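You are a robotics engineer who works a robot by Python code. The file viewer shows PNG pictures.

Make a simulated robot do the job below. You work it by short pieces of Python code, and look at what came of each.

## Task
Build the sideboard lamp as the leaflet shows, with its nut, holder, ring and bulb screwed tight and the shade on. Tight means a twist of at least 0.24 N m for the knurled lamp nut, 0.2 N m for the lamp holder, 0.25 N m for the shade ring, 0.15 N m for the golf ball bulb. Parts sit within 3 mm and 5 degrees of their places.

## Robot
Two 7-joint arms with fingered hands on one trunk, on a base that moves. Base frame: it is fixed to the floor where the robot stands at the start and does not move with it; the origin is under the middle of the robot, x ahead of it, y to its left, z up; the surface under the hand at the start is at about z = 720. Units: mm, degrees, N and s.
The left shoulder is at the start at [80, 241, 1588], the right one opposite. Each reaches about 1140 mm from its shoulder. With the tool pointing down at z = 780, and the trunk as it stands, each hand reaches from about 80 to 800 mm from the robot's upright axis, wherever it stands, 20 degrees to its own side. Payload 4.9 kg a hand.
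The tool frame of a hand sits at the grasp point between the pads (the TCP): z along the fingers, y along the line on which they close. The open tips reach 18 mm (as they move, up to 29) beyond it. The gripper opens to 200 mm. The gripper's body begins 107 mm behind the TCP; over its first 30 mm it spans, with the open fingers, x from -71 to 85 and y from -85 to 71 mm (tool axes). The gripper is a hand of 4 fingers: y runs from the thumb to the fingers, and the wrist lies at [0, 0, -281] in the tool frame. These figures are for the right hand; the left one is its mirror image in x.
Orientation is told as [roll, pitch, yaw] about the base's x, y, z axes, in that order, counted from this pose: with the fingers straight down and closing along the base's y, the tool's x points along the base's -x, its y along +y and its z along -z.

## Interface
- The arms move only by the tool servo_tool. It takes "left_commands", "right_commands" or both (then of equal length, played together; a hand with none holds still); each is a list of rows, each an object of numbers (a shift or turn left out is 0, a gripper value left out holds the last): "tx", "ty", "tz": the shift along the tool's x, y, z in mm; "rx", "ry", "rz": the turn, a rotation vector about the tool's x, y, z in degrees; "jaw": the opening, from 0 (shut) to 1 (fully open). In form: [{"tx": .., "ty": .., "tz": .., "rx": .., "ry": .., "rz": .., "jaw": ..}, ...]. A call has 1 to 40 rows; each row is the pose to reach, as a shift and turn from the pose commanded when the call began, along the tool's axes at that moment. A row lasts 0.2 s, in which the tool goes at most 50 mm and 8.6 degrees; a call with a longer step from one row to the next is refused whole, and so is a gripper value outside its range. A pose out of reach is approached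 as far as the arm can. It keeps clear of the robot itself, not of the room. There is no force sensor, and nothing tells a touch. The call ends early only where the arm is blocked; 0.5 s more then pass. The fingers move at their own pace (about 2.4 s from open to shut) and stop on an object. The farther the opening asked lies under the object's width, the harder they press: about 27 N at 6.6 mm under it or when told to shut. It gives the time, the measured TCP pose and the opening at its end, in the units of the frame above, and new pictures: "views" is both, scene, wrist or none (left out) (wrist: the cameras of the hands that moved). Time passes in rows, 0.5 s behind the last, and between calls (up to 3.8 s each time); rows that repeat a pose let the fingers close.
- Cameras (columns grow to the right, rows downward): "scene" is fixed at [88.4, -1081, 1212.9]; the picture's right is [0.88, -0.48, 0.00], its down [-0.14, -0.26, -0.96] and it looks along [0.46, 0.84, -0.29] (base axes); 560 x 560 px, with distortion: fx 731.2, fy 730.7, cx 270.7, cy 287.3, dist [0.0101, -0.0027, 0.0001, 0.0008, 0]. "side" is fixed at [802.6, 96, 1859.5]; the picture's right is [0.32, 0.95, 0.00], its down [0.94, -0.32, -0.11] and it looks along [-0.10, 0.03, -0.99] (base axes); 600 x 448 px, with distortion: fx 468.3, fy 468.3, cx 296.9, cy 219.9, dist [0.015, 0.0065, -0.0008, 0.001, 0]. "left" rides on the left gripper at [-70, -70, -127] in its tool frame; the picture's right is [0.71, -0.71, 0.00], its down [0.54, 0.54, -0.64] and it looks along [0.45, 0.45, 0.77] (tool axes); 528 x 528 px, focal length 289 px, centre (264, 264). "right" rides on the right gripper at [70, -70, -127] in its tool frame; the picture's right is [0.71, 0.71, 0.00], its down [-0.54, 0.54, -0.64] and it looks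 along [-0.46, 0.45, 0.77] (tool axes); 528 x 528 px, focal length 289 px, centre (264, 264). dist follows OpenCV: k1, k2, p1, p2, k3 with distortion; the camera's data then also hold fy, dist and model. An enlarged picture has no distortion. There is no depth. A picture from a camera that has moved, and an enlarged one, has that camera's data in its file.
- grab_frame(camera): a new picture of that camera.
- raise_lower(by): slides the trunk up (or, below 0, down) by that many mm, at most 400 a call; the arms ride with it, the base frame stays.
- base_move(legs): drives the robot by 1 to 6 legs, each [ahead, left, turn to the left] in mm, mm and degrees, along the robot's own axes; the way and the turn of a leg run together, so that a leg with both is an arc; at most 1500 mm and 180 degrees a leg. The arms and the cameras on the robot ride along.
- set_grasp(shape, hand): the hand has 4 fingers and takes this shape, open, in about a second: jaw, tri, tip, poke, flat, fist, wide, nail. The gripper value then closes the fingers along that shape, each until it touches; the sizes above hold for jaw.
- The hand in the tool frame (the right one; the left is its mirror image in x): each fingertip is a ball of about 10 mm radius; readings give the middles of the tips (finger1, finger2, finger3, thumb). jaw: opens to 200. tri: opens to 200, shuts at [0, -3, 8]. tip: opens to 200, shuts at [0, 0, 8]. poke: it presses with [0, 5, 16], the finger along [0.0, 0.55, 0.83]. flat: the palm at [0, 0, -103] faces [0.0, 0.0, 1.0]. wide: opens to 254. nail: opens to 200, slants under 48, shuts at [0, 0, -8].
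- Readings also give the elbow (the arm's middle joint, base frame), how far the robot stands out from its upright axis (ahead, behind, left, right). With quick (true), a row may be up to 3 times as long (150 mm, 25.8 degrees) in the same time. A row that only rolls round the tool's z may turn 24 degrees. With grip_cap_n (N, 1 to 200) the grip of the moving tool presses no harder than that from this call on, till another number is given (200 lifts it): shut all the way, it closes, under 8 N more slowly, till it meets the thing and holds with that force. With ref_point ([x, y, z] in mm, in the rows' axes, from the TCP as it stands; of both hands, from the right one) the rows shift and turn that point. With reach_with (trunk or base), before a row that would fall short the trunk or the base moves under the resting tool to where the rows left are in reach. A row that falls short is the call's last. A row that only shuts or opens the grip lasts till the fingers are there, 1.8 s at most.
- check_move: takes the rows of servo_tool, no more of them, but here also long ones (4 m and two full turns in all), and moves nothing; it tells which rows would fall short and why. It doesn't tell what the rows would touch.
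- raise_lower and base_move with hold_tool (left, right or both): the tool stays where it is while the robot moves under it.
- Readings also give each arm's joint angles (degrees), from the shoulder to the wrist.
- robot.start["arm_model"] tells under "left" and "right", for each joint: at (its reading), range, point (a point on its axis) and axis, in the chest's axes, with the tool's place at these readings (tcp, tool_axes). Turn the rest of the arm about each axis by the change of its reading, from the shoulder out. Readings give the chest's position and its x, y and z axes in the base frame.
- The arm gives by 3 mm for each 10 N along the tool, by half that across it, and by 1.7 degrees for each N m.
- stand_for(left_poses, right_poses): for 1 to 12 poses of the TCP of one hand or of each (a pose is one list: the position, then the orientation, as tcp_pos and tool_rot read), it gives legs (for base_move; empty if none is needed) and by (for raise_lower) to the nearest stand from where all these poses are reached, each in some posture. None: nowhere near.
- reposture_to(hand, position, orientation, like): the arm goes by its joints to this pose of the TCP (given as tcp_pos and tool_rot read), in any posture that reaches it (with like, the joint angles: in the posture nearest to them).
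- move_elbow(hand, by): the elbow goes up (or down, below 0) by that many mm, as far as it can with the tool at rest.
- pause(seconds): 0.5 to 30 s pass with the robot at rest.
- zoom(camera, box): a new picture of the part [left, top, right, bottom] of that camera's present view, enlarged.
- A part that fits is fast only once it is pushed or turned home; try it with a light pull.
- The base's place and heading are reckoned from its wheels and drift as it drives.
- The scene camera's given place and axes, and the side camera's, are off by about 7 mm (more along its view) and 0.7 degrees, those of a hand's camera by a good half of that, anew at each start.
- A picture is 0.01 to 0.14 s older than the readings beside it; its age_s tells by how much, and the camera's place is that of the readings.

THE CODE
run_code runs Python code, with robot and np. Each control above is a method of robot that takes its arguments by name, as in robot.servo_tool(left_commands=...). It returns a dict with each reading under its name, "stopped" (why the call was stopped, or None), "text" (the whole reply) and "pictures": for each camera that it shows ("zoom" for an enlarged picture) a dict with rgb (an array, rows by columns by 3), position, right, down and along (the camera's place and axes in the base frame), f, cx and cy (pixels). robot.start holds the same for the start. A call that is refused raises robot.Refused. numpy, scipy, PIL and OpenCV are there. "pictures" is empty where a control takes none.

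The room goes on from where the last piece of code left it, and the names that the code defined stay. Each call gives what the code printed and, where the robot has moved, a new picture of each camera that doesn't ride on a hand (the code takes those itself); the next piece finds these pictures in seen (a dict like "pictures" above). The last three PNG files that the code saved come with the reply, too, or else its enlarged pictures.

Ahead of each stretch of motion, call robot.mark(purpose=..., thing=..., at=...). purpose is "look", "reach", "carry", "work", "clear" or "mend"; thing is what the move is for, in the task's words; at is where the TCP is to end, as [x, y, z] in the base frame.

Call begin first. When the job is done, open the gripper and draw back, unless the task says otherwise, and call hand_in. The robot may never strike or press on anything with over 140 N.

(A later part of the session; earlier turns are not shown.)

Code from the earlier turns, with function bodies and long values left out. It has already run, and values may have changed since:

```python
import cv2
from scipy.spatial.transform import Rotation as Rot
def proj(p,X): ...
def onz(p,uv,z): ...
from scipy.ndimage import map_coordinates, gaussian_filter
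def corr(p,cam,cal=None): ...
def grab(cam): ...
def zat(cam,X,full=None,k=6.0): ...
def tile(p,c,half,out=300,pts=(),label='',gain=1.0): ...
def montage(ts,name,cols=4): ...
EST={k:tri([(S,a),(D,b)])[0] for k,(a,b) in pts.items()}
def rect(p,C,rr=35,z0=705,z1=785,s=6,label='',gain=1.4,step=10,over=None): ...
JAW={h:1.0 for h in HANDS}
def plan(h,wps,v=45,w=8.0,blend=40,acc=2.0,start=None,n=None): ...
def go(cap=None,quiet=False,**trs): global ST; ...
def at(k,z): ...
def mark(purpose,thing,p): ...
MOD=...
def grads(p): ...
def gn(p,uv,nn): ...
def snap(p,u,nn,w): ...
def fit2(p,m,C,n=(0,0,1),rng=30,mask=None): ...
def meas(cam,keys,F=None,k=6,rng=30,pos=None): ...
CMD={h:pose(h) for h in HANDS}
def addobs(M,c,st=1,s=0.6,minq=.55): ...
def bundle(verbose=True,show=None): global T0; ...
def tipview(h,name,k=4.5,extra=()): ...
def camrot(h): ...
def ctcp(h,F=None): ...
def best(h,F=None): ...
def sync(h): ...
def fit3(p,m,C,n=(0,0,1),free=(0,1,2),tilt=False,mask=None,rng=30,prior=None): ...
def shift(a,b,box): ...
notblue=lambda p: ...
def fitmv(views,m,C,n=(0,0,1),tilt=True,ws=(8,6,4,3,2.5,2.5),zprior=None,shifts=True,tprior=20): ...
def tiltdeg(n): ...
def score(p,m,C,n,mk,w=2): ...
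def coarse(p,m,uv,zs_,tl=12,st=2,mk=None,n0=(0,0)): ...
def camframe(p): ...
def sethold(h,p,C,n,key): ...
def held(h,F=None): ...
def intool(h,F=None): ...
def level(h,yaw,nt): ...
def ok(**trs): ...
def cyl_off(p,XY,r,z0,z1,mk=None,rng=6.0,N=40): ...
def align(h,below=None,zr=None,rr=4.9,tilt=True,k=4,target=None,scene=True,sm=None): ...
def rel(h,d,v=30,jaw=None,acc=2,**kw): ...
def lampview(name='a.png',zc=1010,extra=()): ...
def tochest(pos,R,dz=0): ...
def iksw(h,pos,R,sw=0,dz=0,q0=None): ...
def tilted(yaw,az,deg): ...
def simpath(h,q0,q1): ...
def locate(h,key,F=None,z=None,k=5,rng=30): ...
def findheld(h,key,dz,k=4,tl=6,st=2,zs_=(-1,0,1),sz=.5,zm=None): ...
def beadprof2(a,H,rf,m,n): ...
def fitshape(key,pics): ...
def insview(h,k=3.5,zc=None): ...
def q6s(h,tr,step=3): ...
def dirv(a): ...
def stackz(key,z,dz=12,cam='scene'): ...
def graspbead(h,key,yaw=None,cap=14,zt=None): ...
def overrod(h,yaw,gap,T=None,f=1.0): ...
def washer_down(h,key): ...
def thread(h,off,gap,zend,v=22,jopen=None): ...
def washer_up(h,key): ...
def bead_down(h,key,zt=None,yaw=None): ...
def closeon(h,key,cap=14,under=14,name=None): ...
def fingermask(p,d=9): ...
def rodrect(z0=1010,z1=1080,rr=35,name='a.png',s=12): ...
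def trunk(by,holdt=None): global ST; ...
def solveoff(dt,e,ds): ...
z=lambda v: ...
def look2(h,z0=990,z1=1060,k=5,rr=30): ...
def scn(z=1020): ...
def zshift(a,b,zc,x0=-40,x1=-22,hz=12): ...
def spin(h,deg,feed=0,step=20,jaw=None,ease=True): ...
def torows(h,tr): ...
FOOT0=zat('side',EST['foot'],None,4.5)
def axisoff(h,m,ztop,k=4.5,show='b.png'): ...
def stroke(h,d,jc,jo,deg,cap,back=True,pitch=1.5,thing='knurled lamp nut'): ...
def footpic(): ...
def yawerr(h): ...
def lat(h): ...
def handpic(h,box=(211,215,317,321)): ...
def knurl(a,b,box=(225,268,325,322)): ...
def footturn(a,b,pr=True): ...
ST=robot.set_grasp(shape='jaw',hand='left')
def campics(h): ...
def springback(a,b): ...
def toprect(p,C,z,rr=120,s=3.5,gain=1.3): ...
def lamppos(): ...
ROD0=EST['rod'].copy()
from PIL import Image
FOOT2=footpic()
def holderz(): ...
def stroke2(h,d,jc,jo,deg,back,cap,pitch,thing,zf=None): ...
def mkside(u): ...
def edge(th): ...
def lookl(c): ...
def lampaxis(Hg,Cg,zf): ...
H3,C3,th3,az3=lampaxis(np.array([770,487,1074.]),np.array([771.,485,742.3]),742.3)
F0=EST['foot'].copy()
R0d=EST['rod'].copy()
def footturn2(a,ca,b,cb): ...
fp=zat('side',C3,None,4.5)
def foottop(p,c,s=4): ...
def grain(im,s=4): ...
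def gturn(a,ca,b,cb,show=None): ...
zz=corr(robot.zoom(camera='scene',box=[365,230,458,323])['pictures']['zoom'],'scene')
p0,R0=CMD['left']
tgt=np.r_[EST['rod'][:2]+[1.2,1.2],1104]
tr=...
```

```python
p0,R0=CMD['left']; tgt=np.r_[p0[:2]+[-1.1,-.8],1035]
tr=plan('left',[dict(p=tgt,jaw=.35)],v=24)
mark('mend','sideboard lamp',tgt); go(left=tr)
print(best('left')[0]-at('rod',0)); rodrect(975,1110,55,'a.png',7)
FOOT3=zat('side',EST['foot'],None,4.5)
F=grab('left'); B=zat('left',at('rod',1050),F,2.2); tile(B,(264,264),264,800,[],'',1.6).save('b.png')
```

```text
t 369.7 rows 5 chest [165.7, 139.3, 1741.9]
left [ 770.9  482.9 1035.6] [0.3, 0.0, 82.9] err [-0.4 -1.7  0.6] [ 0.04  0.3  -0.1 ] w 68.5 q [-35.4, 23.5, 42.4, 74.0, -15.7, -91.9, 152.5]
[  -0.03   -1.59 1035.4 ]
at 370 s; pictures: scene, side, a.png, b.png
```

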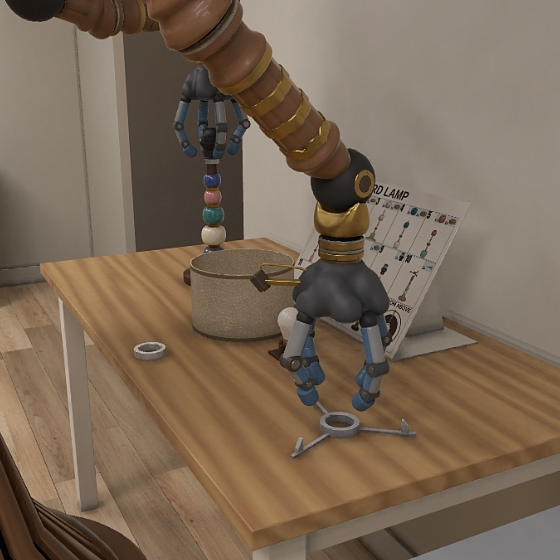

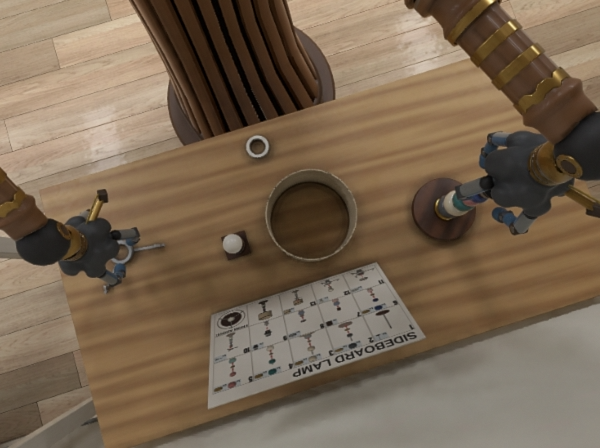

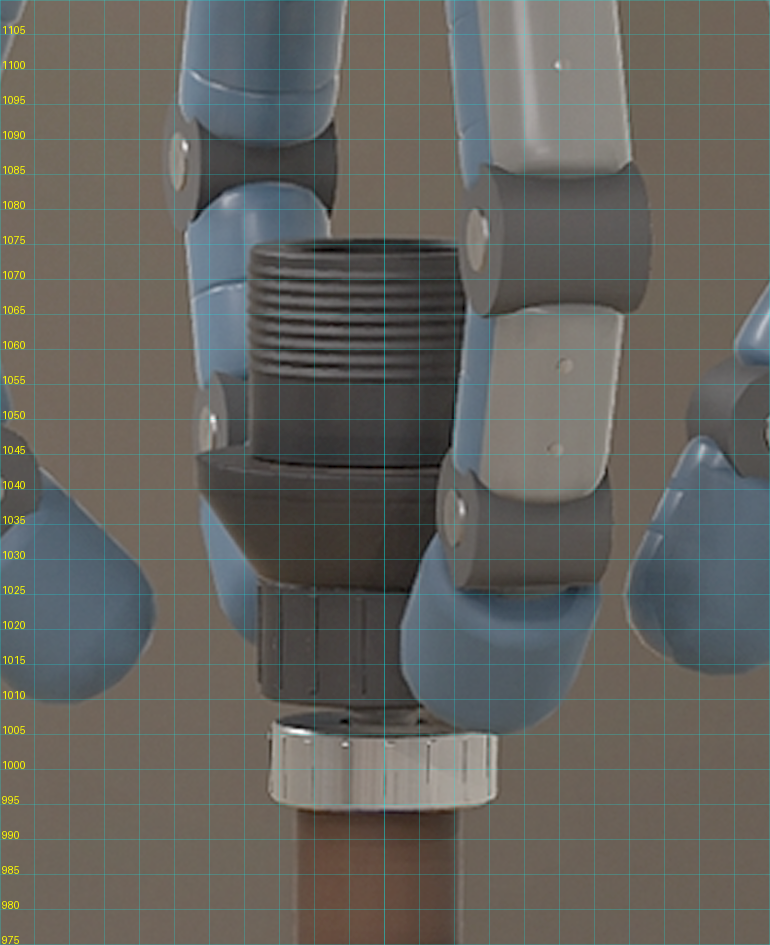

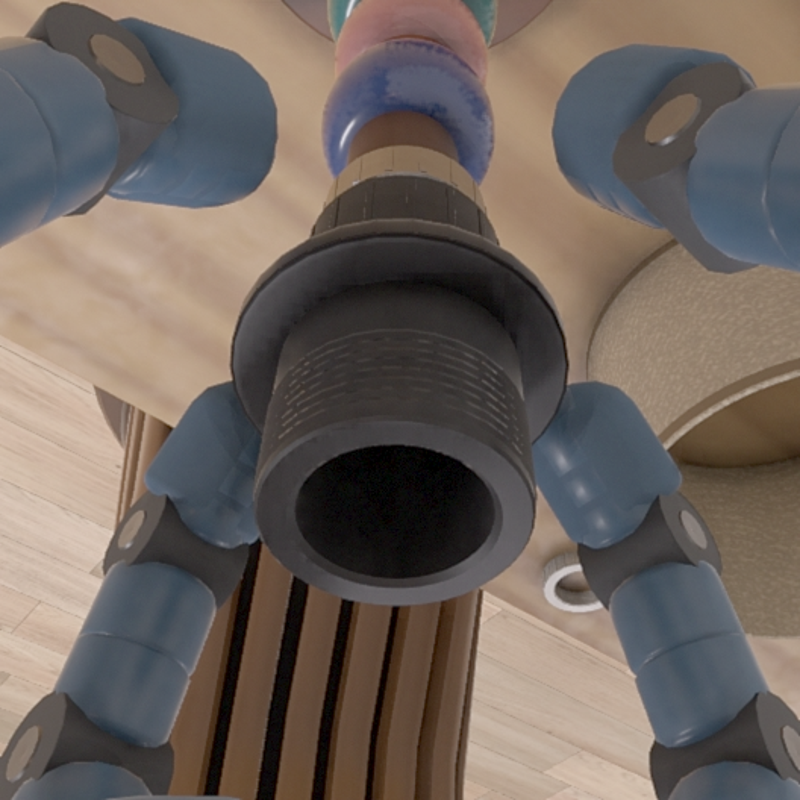

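```python
p0,R0=CMD['left']; p1=p0+[-.3,1.3,-1.5]
mark('mend','sideboard lamp',p1+[0,0,13])
go(cap=27,left=[(p1,R0,.3),(p1,R0,.11),(p1,R0,.11)]); print(ST['left_fingertips'])
print('sleeve',cyl_off(zat('scene',at('rod',985),None,6),EST['rod'],11.9,975,993)[0])
go(left=[(p1+[0,0,z_],R0,.11) for z_ in (2,6,10.5,13)]); print(ST['left_fingertips'])
print(best('left')[0]-CMD['left'][0]); rodrect(975,1110,55,'a.png',7); rodrect(705,1010,100,'b.png',3)
ps=zat('scene',at('rod',880),None,2.6); rect(ps,EST['rod'],110,700,1090,2.4,'',1.4,step=10).save('b.png')
gturn(FOOT3,EST['foot'],zat('side',EST['foot'],None,4.5),EST['foot'])
```

```text
t 371.7 rows 3 chest [167.3, 139.1, 1742.0]
left [ 770.5  484.7 1031.9] [0.2, -0.1, 83.2] err [-0.5 -1.2 -1.6] [0.12 0.19 0.2 ] w 29.8 q [-35.4, 23.4, 42.5, 73.9, -15.6, -91.5, 152.7]
[[-23.8, 1.5, 7.4], [0.3, 23.9, 7.1], [22.9, 0.5, 7.3], [-0.2, -24.4, 7.8]]
sleeve -0.4000000000000199
t 373.0 rows 4 chest [169.7, 140.9, 1742.1]
left [ 770.7  486.6 1035.8] [0.4, -0.2, 82.9] err [ -0.3   0.7 -10.7] [ 0.25  0.37 -0.1 ] w 28.8 q [-35.6, 23.0, 42.4, 75.1, -15.5, -92.4, 152.3]
[[-25.4, 0.6, 8.2], [-2.5, 24.8, 7.8], [22.4, 0.8, 7.0], [-0.7, -23.3, 7.7]]
[ -1.4   -0.03 -10.36]
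[(np.float64(1.0), np.float64(0.8)), (np.float64(71.0), np.float64(0.13)), (np.float64(-71.0), np.float64(0.13)), (np.float64(-46.0), np.float64(0.12))]
at 374 s; pictures: scene, side, a.png, b.png
```

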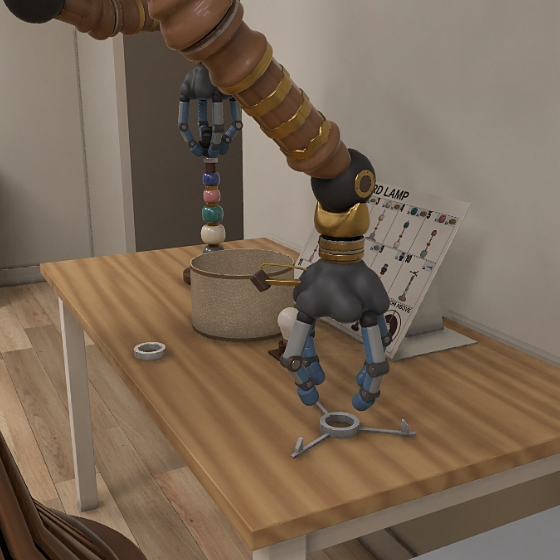

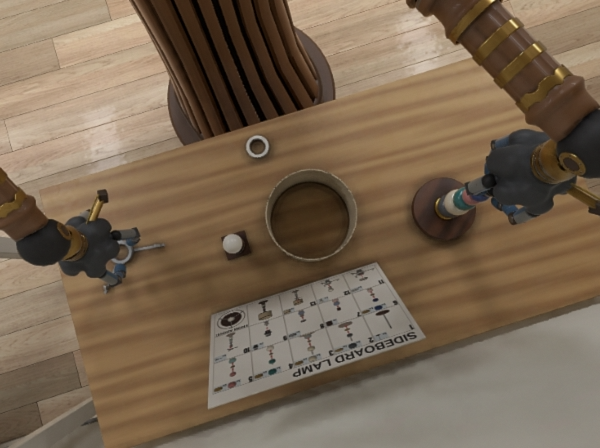

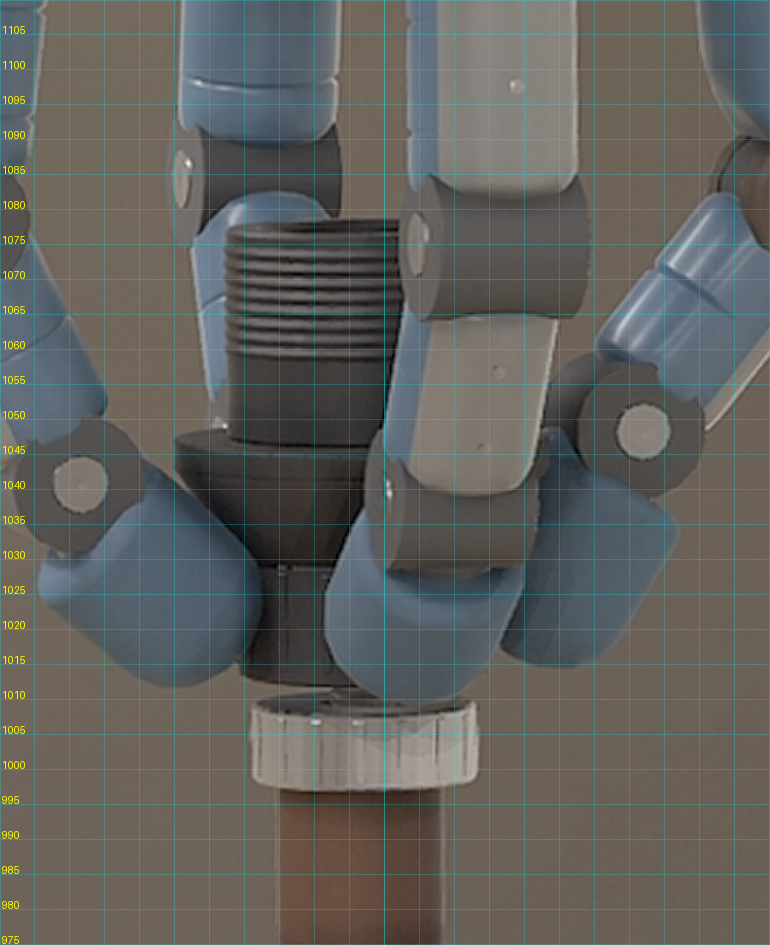

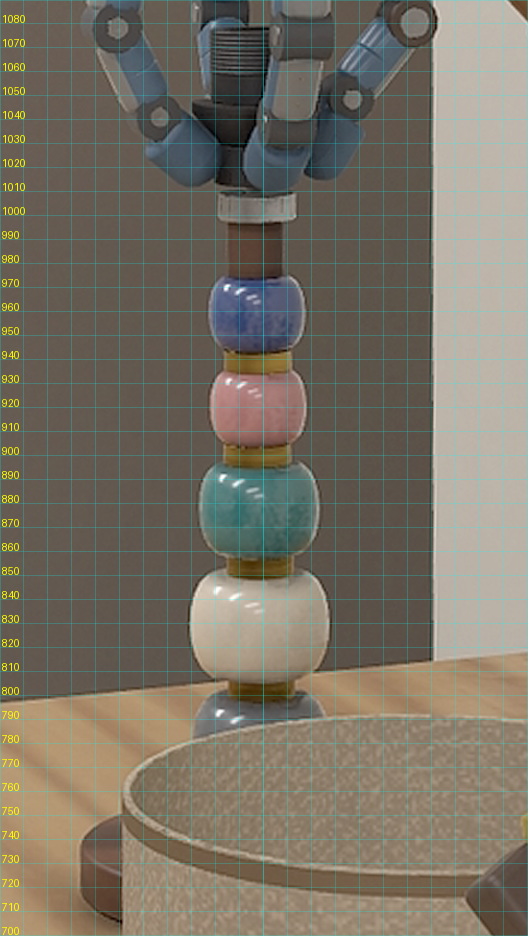

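```python
p0,R0=CMD['left']; j=JAW['left']; ZG=p0[2]-13; sh=np.r_[ROD0[:2]-EST['rod'][:2],0]; print(ROD0,sh)
steps=[2,6,8.4,14]+[20]*8+[17,8.4,8.4,7.5,5.5,2.8,1]; print(sum(steps))
fz=[2,4.5,6,6]+[6]*8+[6]*7; fx=[0]*13+[.06,.24,.5,.76,.94,1]
tr=[(p0+[0,0,z_]+sh*f_,R0@Rot.from_euler('z',a,degrees=True).as_matrix(),j) for a,z_,f_ in zip(np.cumsum(steps),fz,fx)]
print(ok(left=tr)); mark('mend','sideboard lamp',tr[-1][0]); go(left=tr); print(ST['left_fingertips'])
EST['rod'][:2]=ROD0[:2]; EST['foot']=F0.copy()
print(best('left')[0]-CMD['left'][0]); rodrect(975,1110,55,'a.png',7)
ps=zat('scene',at('rod',880),None,2.6); rect(ps,EST['rod'],110,700,1090,2.4,'',1.4,step=10).save('b.png')
fp=zat('side',EST['foot'],None,4.5); print(onz(fp,fit2(fp,MOD['foot'],F0+[0,0,9],rng=30)[0],751)); montage([tile(FOOT0,(300,224),224,600,[],'',1.6),tile(fp,(300,224),224,600,[],'',1.6)],'c.png',2)
```

```text
[ 799.51  465.61 1025.1 ] [ 28.31 -18.59   0.  ]
241.0
True
t 379.2 rows 19 chest [169.6, 140.5, 1742.0]
left [ 797.9  464.6 1051.9] [0.0, -0.1, -157.7] err [-1.41 -2.71 -0.6 ] [-0.04  0.09  0.3 ] w 28.7 q [-9.6, 22.4, 1.0, 72.2, -0.4, -94.5, -74.5]
[[-25.4, 0.6, 8.2], [-2.5, 24.8, 7.8], [21.1, 2.1, 6.7], [-0.7, -23.3, 7.7]]
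[-0.83 -1.56 -0.05]
[797.6  471.01 751.  ]
at 380 s; pictures: scene, side, a.png, b.png, c.png
```

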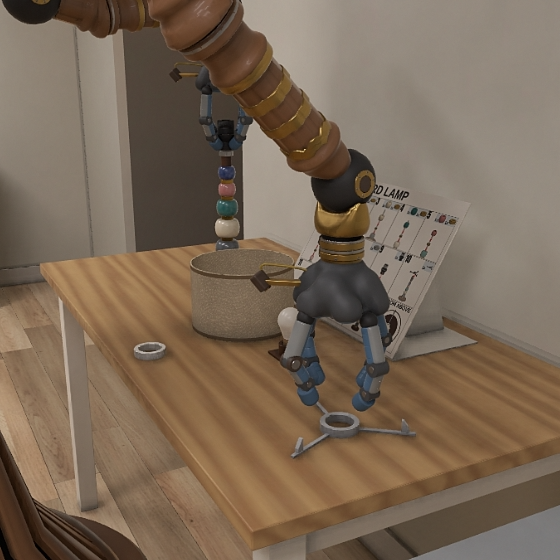

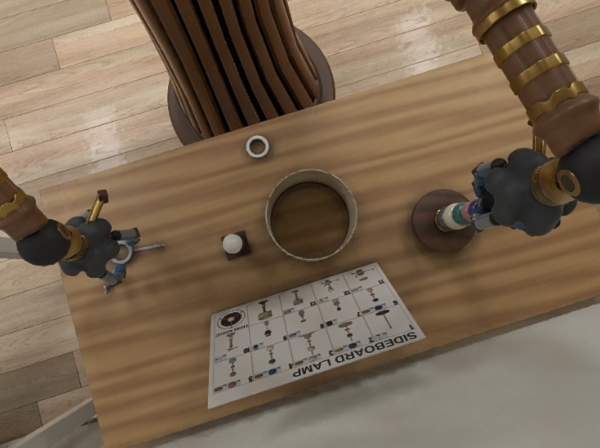

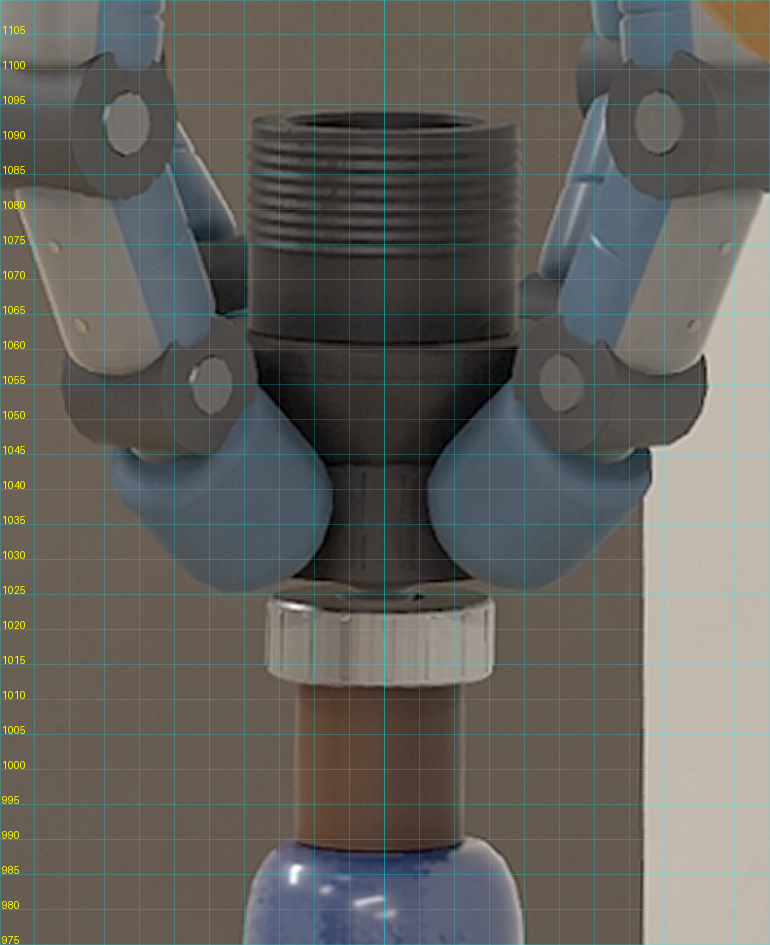

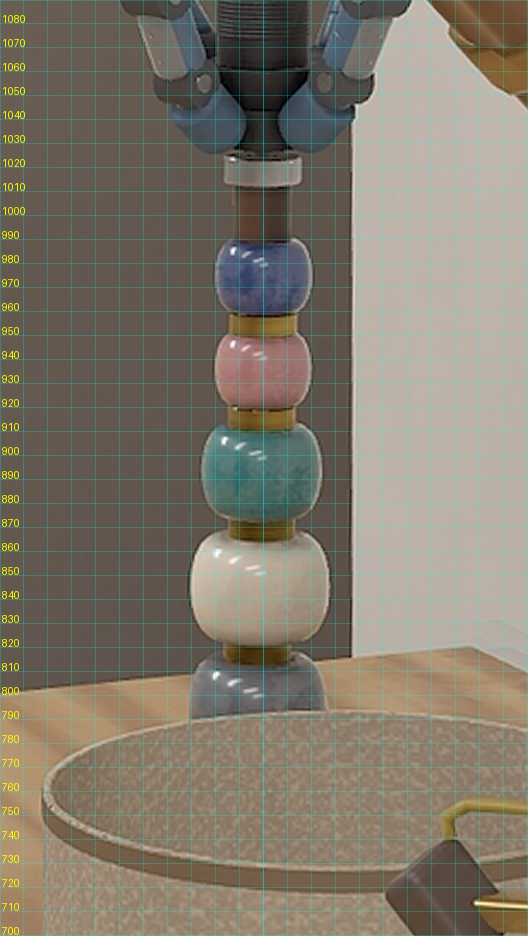

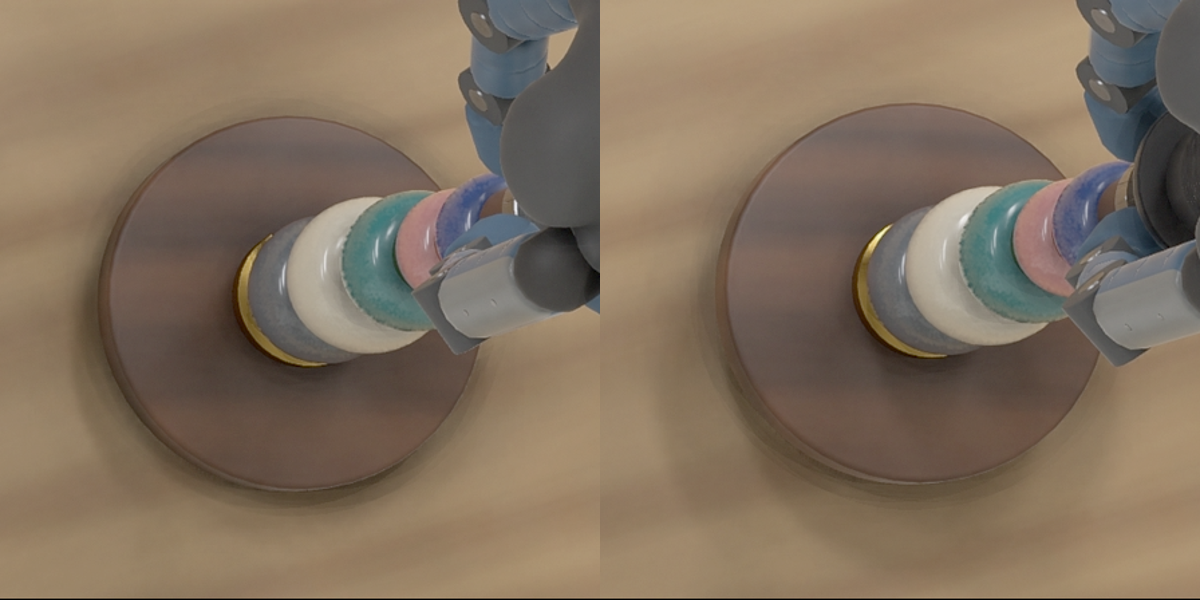

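```python
Cf=onz(fp,fit2(fp,MOD['foot'],F0+[0,0,18],rng=30)[0],760.3); C0=onz(FOOT0,fit2(FOOT0,MOD['foot'],F0,rng=30)[0],742.3); print(Cf,C0,best('left')[0])
print(axisoff('left',MOD['holder'],1092.6))
dxy=(Cf-C0)[:2]+ROD0[:2]-best('left')[0][:2]; print('foot - hand',dxy)
p0,R0=CMD['left']; j=JAW['left']
zs_=[2,7,12,15.5,18,20,22,24]; fs_=[0,0,0,.3,.8,1,1,1]
tr=[(p0+np.r_[dxy*f_*.8,-z_],R0,j) for z_,f_ in zip(zs_,fs_)]
mark('mend','sideboard lamp',tr[-1][0]); go(left=tr); print(ST['left_fingertips'])
print(best('left')[0]-CMD['left'][0]); rodrect(975,1110,55,'a.png',7)
fp=zat('side',EST['foot'],None,4.5); Cf=onz(fp,fit2(fp,MOD['foot'],F0,rng=30)[0],742.3); print('foot',Cf-C0+ROD0*[1,1,0],'hand',best('left')[0])
ps=zat('scene',at('rod',880),None,2.6); rect(ps,EST['rod'],110,700,1090,2.4,'',1.4,step=10).save('c.png')
```

```text
[798.15 467.98 760.3 ] [799.05 464.48 742.3 ] [ 798.49  465.71 1052.5 ]
axis off [ 0.16 -2.25] q 0.57 tcp z 1052.5
[ 0.16 -2.25]
foot - hand [0.12 3.39]
t 381.8 rows 8 chest [167.2, 141.5, 1743.0]
left [ 800.2  469.3 1034.4] [0.0, 0.0, -157.7] err [ 0.79 -0.72  5.9 ] [0.  0.  0.3] w 28.6 q [-9.2, 22.9, 1.0, 68.9, -0.4, -91.6, -74.8]
[[-24.2, -0.9, 8.2], [-2.5, 24.3, 8.4], [21.9, 0.4, 6.9], [-0.7, -23.3, 7.7]]
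[ 0.11 -1.39  5.55]
foot [799.44 470.38   0.  ] hand [ 799.53  468.63 1034.05]
at 382 s; pictures: scene, side, b.png, a.png, c.png
```

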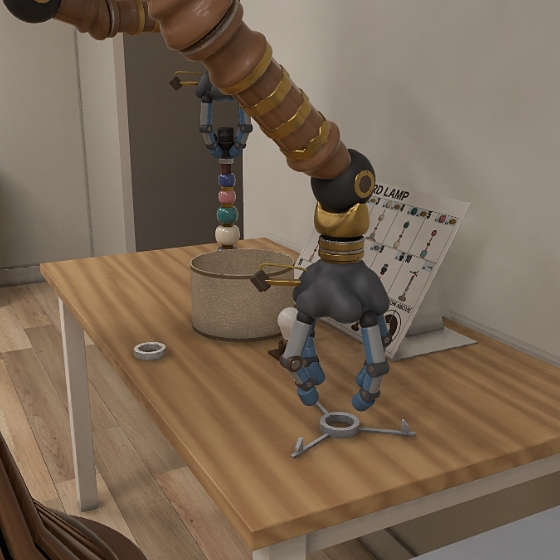

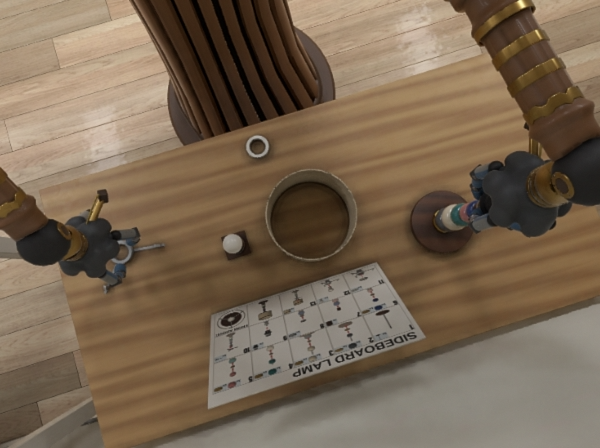

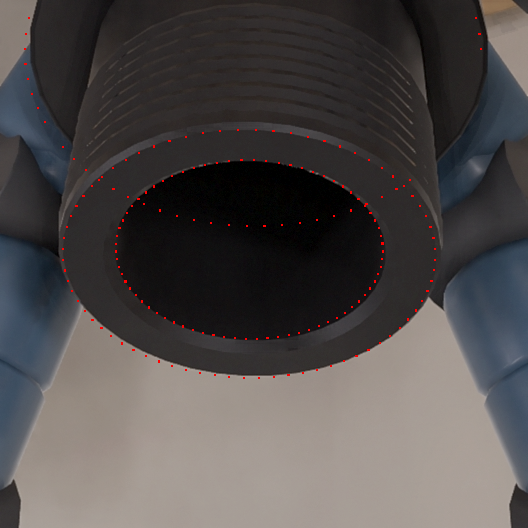

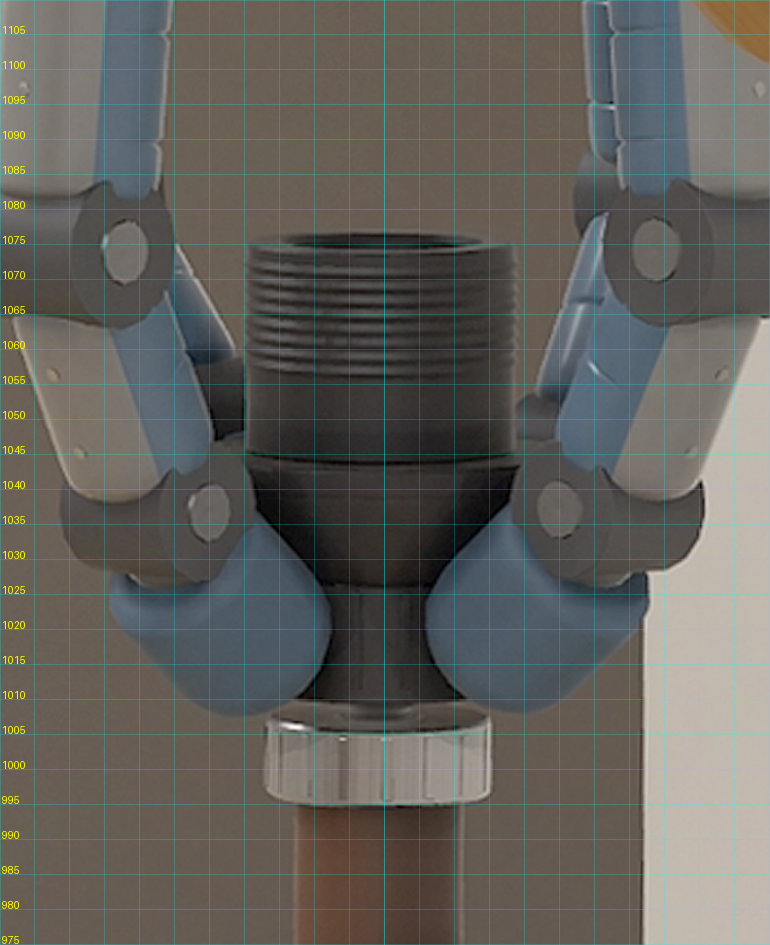

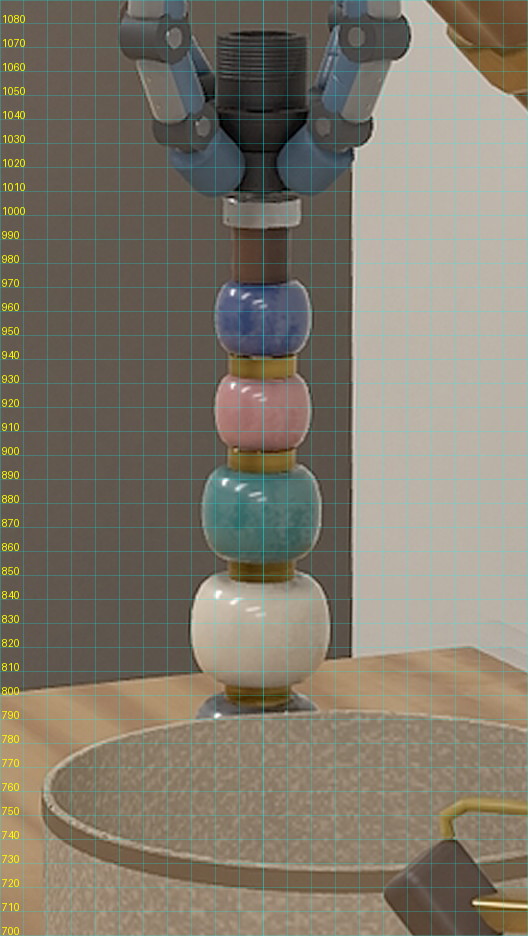

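```python
EST['rod'][:2]=[799.0,470.4]; EST['foot'][:2]=Cf[:2]
def unwrap(r,z0,z1,c=None,half=65):
    ps=zat('scene',at('rod',(z0+z1)/2),None,6); c=EST['rod'][:2] if c is None else c; d=ps['position'][:2]-c; a0=np.arctan2(d[1],d[0]); an=a0+np.radians(np.arange(-half,half,.25)); zz=np.linspace(z1,z0,24)
    X=np.stack([c[0]+r*np.cos(an)[None]+0*zz[:,None],c[1]+r*np.sin(an)[None]+0*zz[:,None],zz[:,None]+0*an[None]],-1); uv=proj(ps,X.reshape(-1,3)).reshape(24,-1,2).astype(np.float32)
    return cv2.remap(ps['rgb'],uv[...,0],uv[...,1],cv2.INTER_CUBIC)
def strips(L,name):
    im=np.vstack([np.vstack([np.clip(s.astype(float)*128/np.median(s),0,255),np.zeros((2,s.shape[1],3))]) for s in L]).astype('uint8'); Image.fromarray(im).resize((im.shape[1]*2,im.shape[0]*3),Image.LANCZOS).save(name)
p0,R0=CMD['left']; j=JAW['left']; p1=p0+[-1.2,2.0,-5]
mark('work','lamp holder',p1); go(left=[(p0+[-.8,1.4,-2],R0,j),(p1,R0,j)])
print('off',best('left')[0]-CMD['left'][0],'yawerr',yawerr('left'),'lat',lat('left'),'sleeve',cyl_off(zat('scene',at('rod',985),None,6),EST['rod'],11.9,975,993)[0])
N0=unwrap(16,998,1005); K0=unwrap(18,1013,1026); FOOT4=footpic(); G0=grab('left')
go(left=spin('left',12,0,step=4))
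print('off',best('left')[0]-CMD['left'][0],'yawerr',yawerr('left'),'lat',lat('left'),'sleeve',cyl_off(zat('scene',at('rod',985),None,6),EST['rod'],11.9,975,993)[0])
N1=unwrap(16,998,1005); K1=unwrap(18,1013,1026); footturn(FOOT4,footpic()); strips([N0,N1,K0,K1],'b.png'); rodrect(975,1110,55,'a.png',7); print(holderz())
```

```text
t 382.5 rows 2 chest [166.3, 139.8, 1742.8]
left [ 800.2  471.1 1033.2] [0.0, 0.1, -157.6] err [ 1.99 -0.92  9.7 ] [ 0.04 -0.09  0.4 ] w 28.7 q [-9.0, 23.0, 1.0, 68.6, -0.4, -91.3, -74.9]
off [ 0.95 -0.53  9.93] yawerr (0.4, 0.43) lat (1.32, 23.3) sleeve 0.9999999999999751
t 383.8 rows 4 chest [164.9, 139.1, 1742.9]
left [ 798.1  471.3 1033.4] [-0.1, 0.2, -168.8] err [-0.11 -0.72  9.9 ] [ 0.14 -0.18  1.2 ] w 28.7 q [-7.6, 22.8, -1.0, 68.8, 0.4, -91.3, -85.6]
off [ 0.83  0.25 10.06] yawerr (1.2, 1.22) lat (-5.17, 24.0) sleeve 1.5499999999999732
   foot turned -0.75 deg (q 0.99), moved [0.84 0.51]
1028.2
at 384 s; pictures: scene, side, b.png, a.png
```

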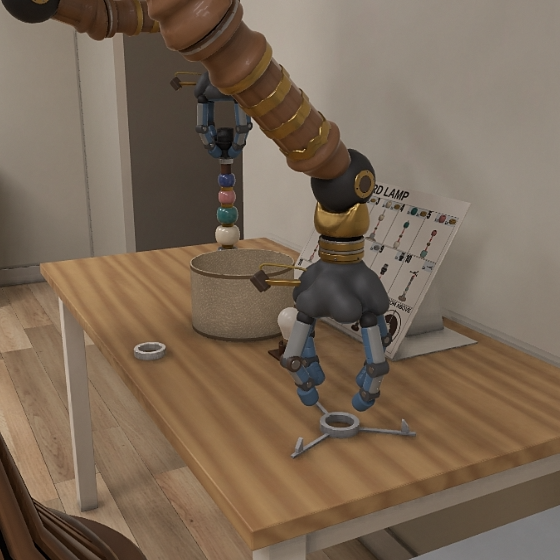

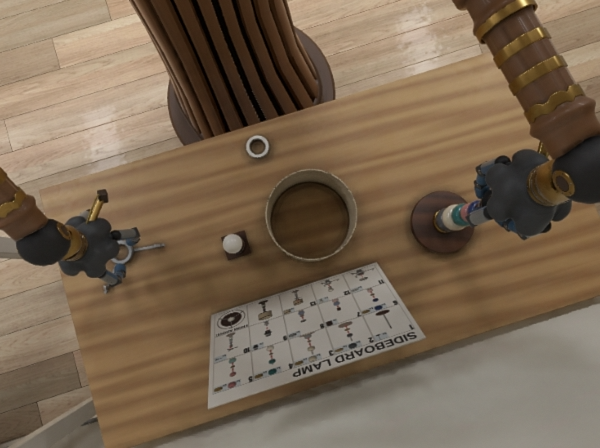

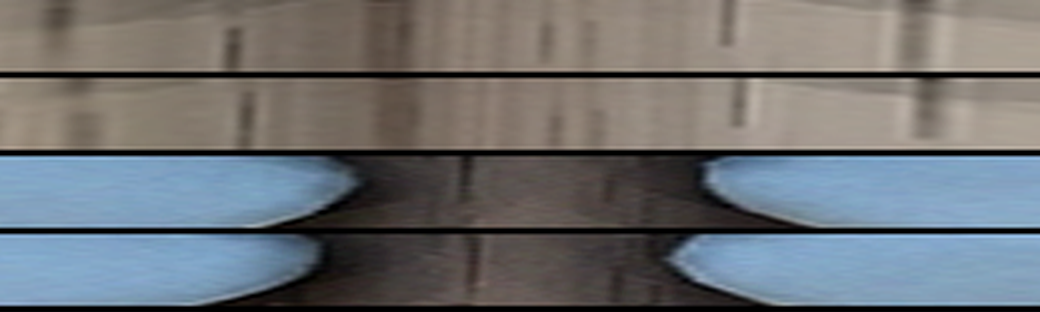

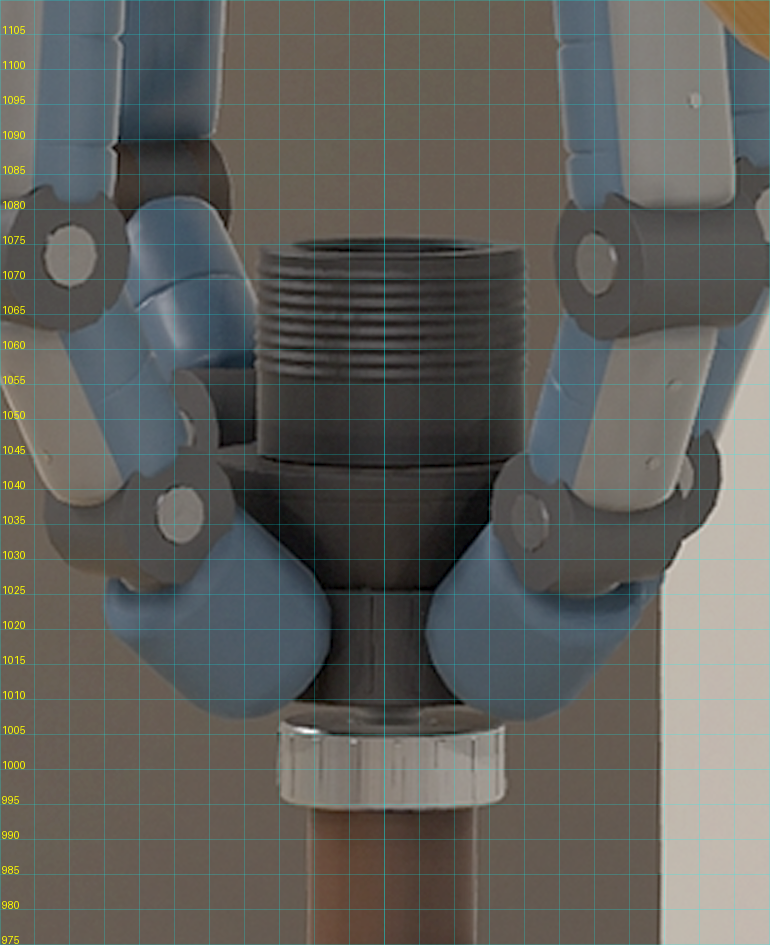

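```python
def leaf(box,rot,name):
    zz=corr(robot.zoom(camera='side',box=box)['pictures']['zoom'],'side'); Image.fromarray(np.clip(zz['rgb']*1.5,0,255).astype('uint8')).rotate(rot,Image.BICUBIC).resize((1200,1100),Image.LANCZOS).save(name)
leaf([300,255,400,330],165,'a.png')
zz=corr(robot.zoom(camera='scene',box=[395,255,430,310])['pictures']['zoom'],'scene'); print(zz['rgb'].shape); Image.fromarray(np.clip(zz['rgb']*1.5,0,255).astype('uint8')).resize((int(zz['rgb'].shape[1]*2),int(zz['rgb'].shape[0]*2)),Image.LANCZOS).save('b.png')
zz=grab('right'); Image.fromarray(zz['rgb']).save('c.png')
```

```text
(560, 560, 3)
at 384 s; pictures: a.png, b.png, c.png
```

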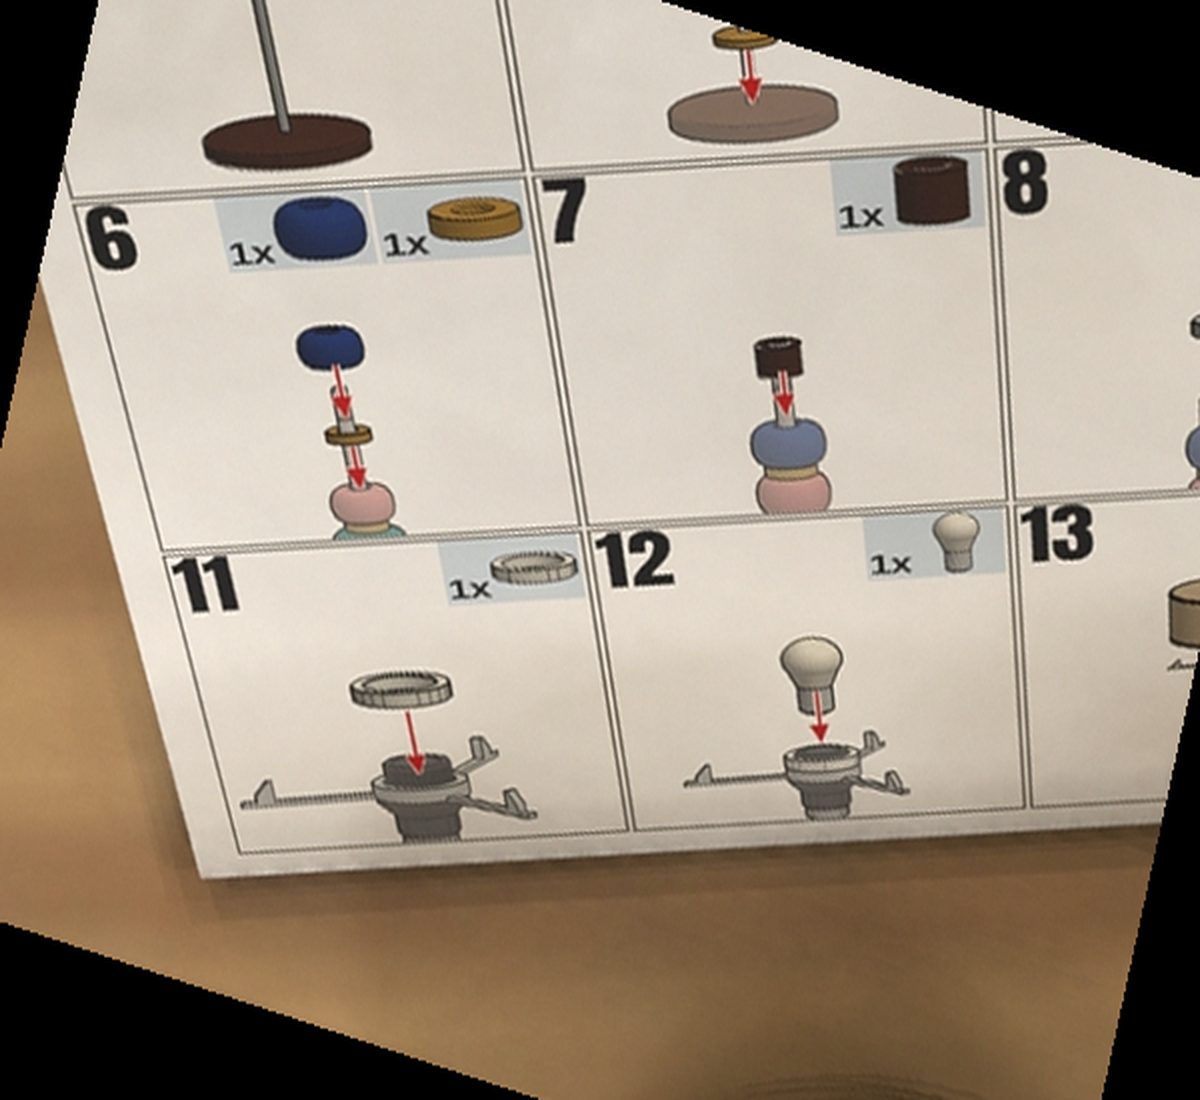

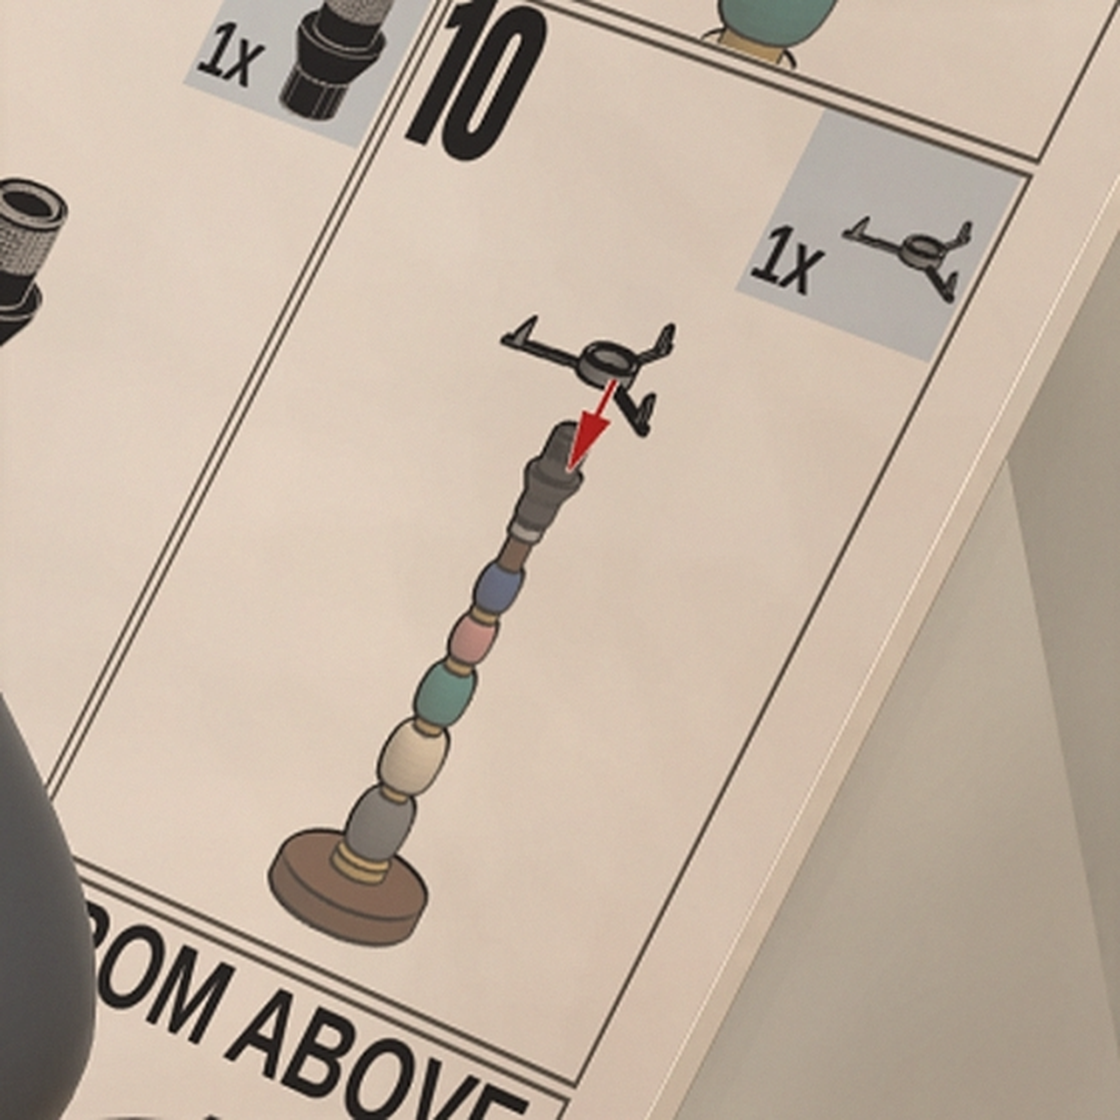

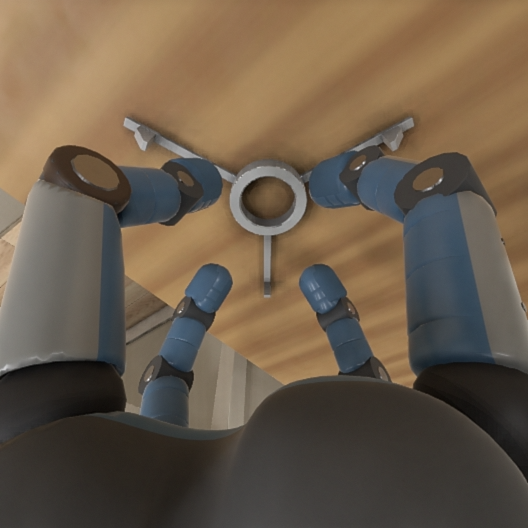

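```python
zz=corr(robot.zoom(camera='scene',box=[395,255,430,310])['pictures']['zoom'],'scene')
# panel 10 corners in the 1120 px picture: top left, top right, bottom right, bottom left (extrapolated)
def inter(a,b,c,d):
    a,b,c,d=[np.r_[x,1.] for x in(a,b,c,d)]; x=np.cross(np.cross(a,b),np.cross(c,d)); return x[:2]/x[2]
TL=inter((500,0),(1030,176),(446,0),(50,790)); BL=inter((74,856),(575,1085),(446,0),(50,790))
src=np.float32([TL,(1030,176),(575,1085),BL])/2; Hh=cv2.getPerspectiveTransform(src,np.float32([(0,0),(2600,0),(2600,2400),(0,2400)]))
W=cv2.warpPerspective(np.clip(zz['rgb']*1.5,0,255).astype('uint8'),Hh,(2600,2400),flags=cv2.INTER_CUBIC)
im=Image.fromarray(W[850:2350,900:1700]); from PIL import ImageDraw; d=ImageDraw.Draw(im)
for y in range(0,1500,50): d.line([(0,y),(30,y)],fill='blue'); d.text((32,y-5),str(y),fill='blue')
im.save('a.png')
ps=zat('scene',at('rod',880),None,2.6); rect(ps,EST['rod'],60,770,1090,4,'',1.4,step=10).save('b.png')
```

```text
at 384 s; pictures: a.png, b.png
```

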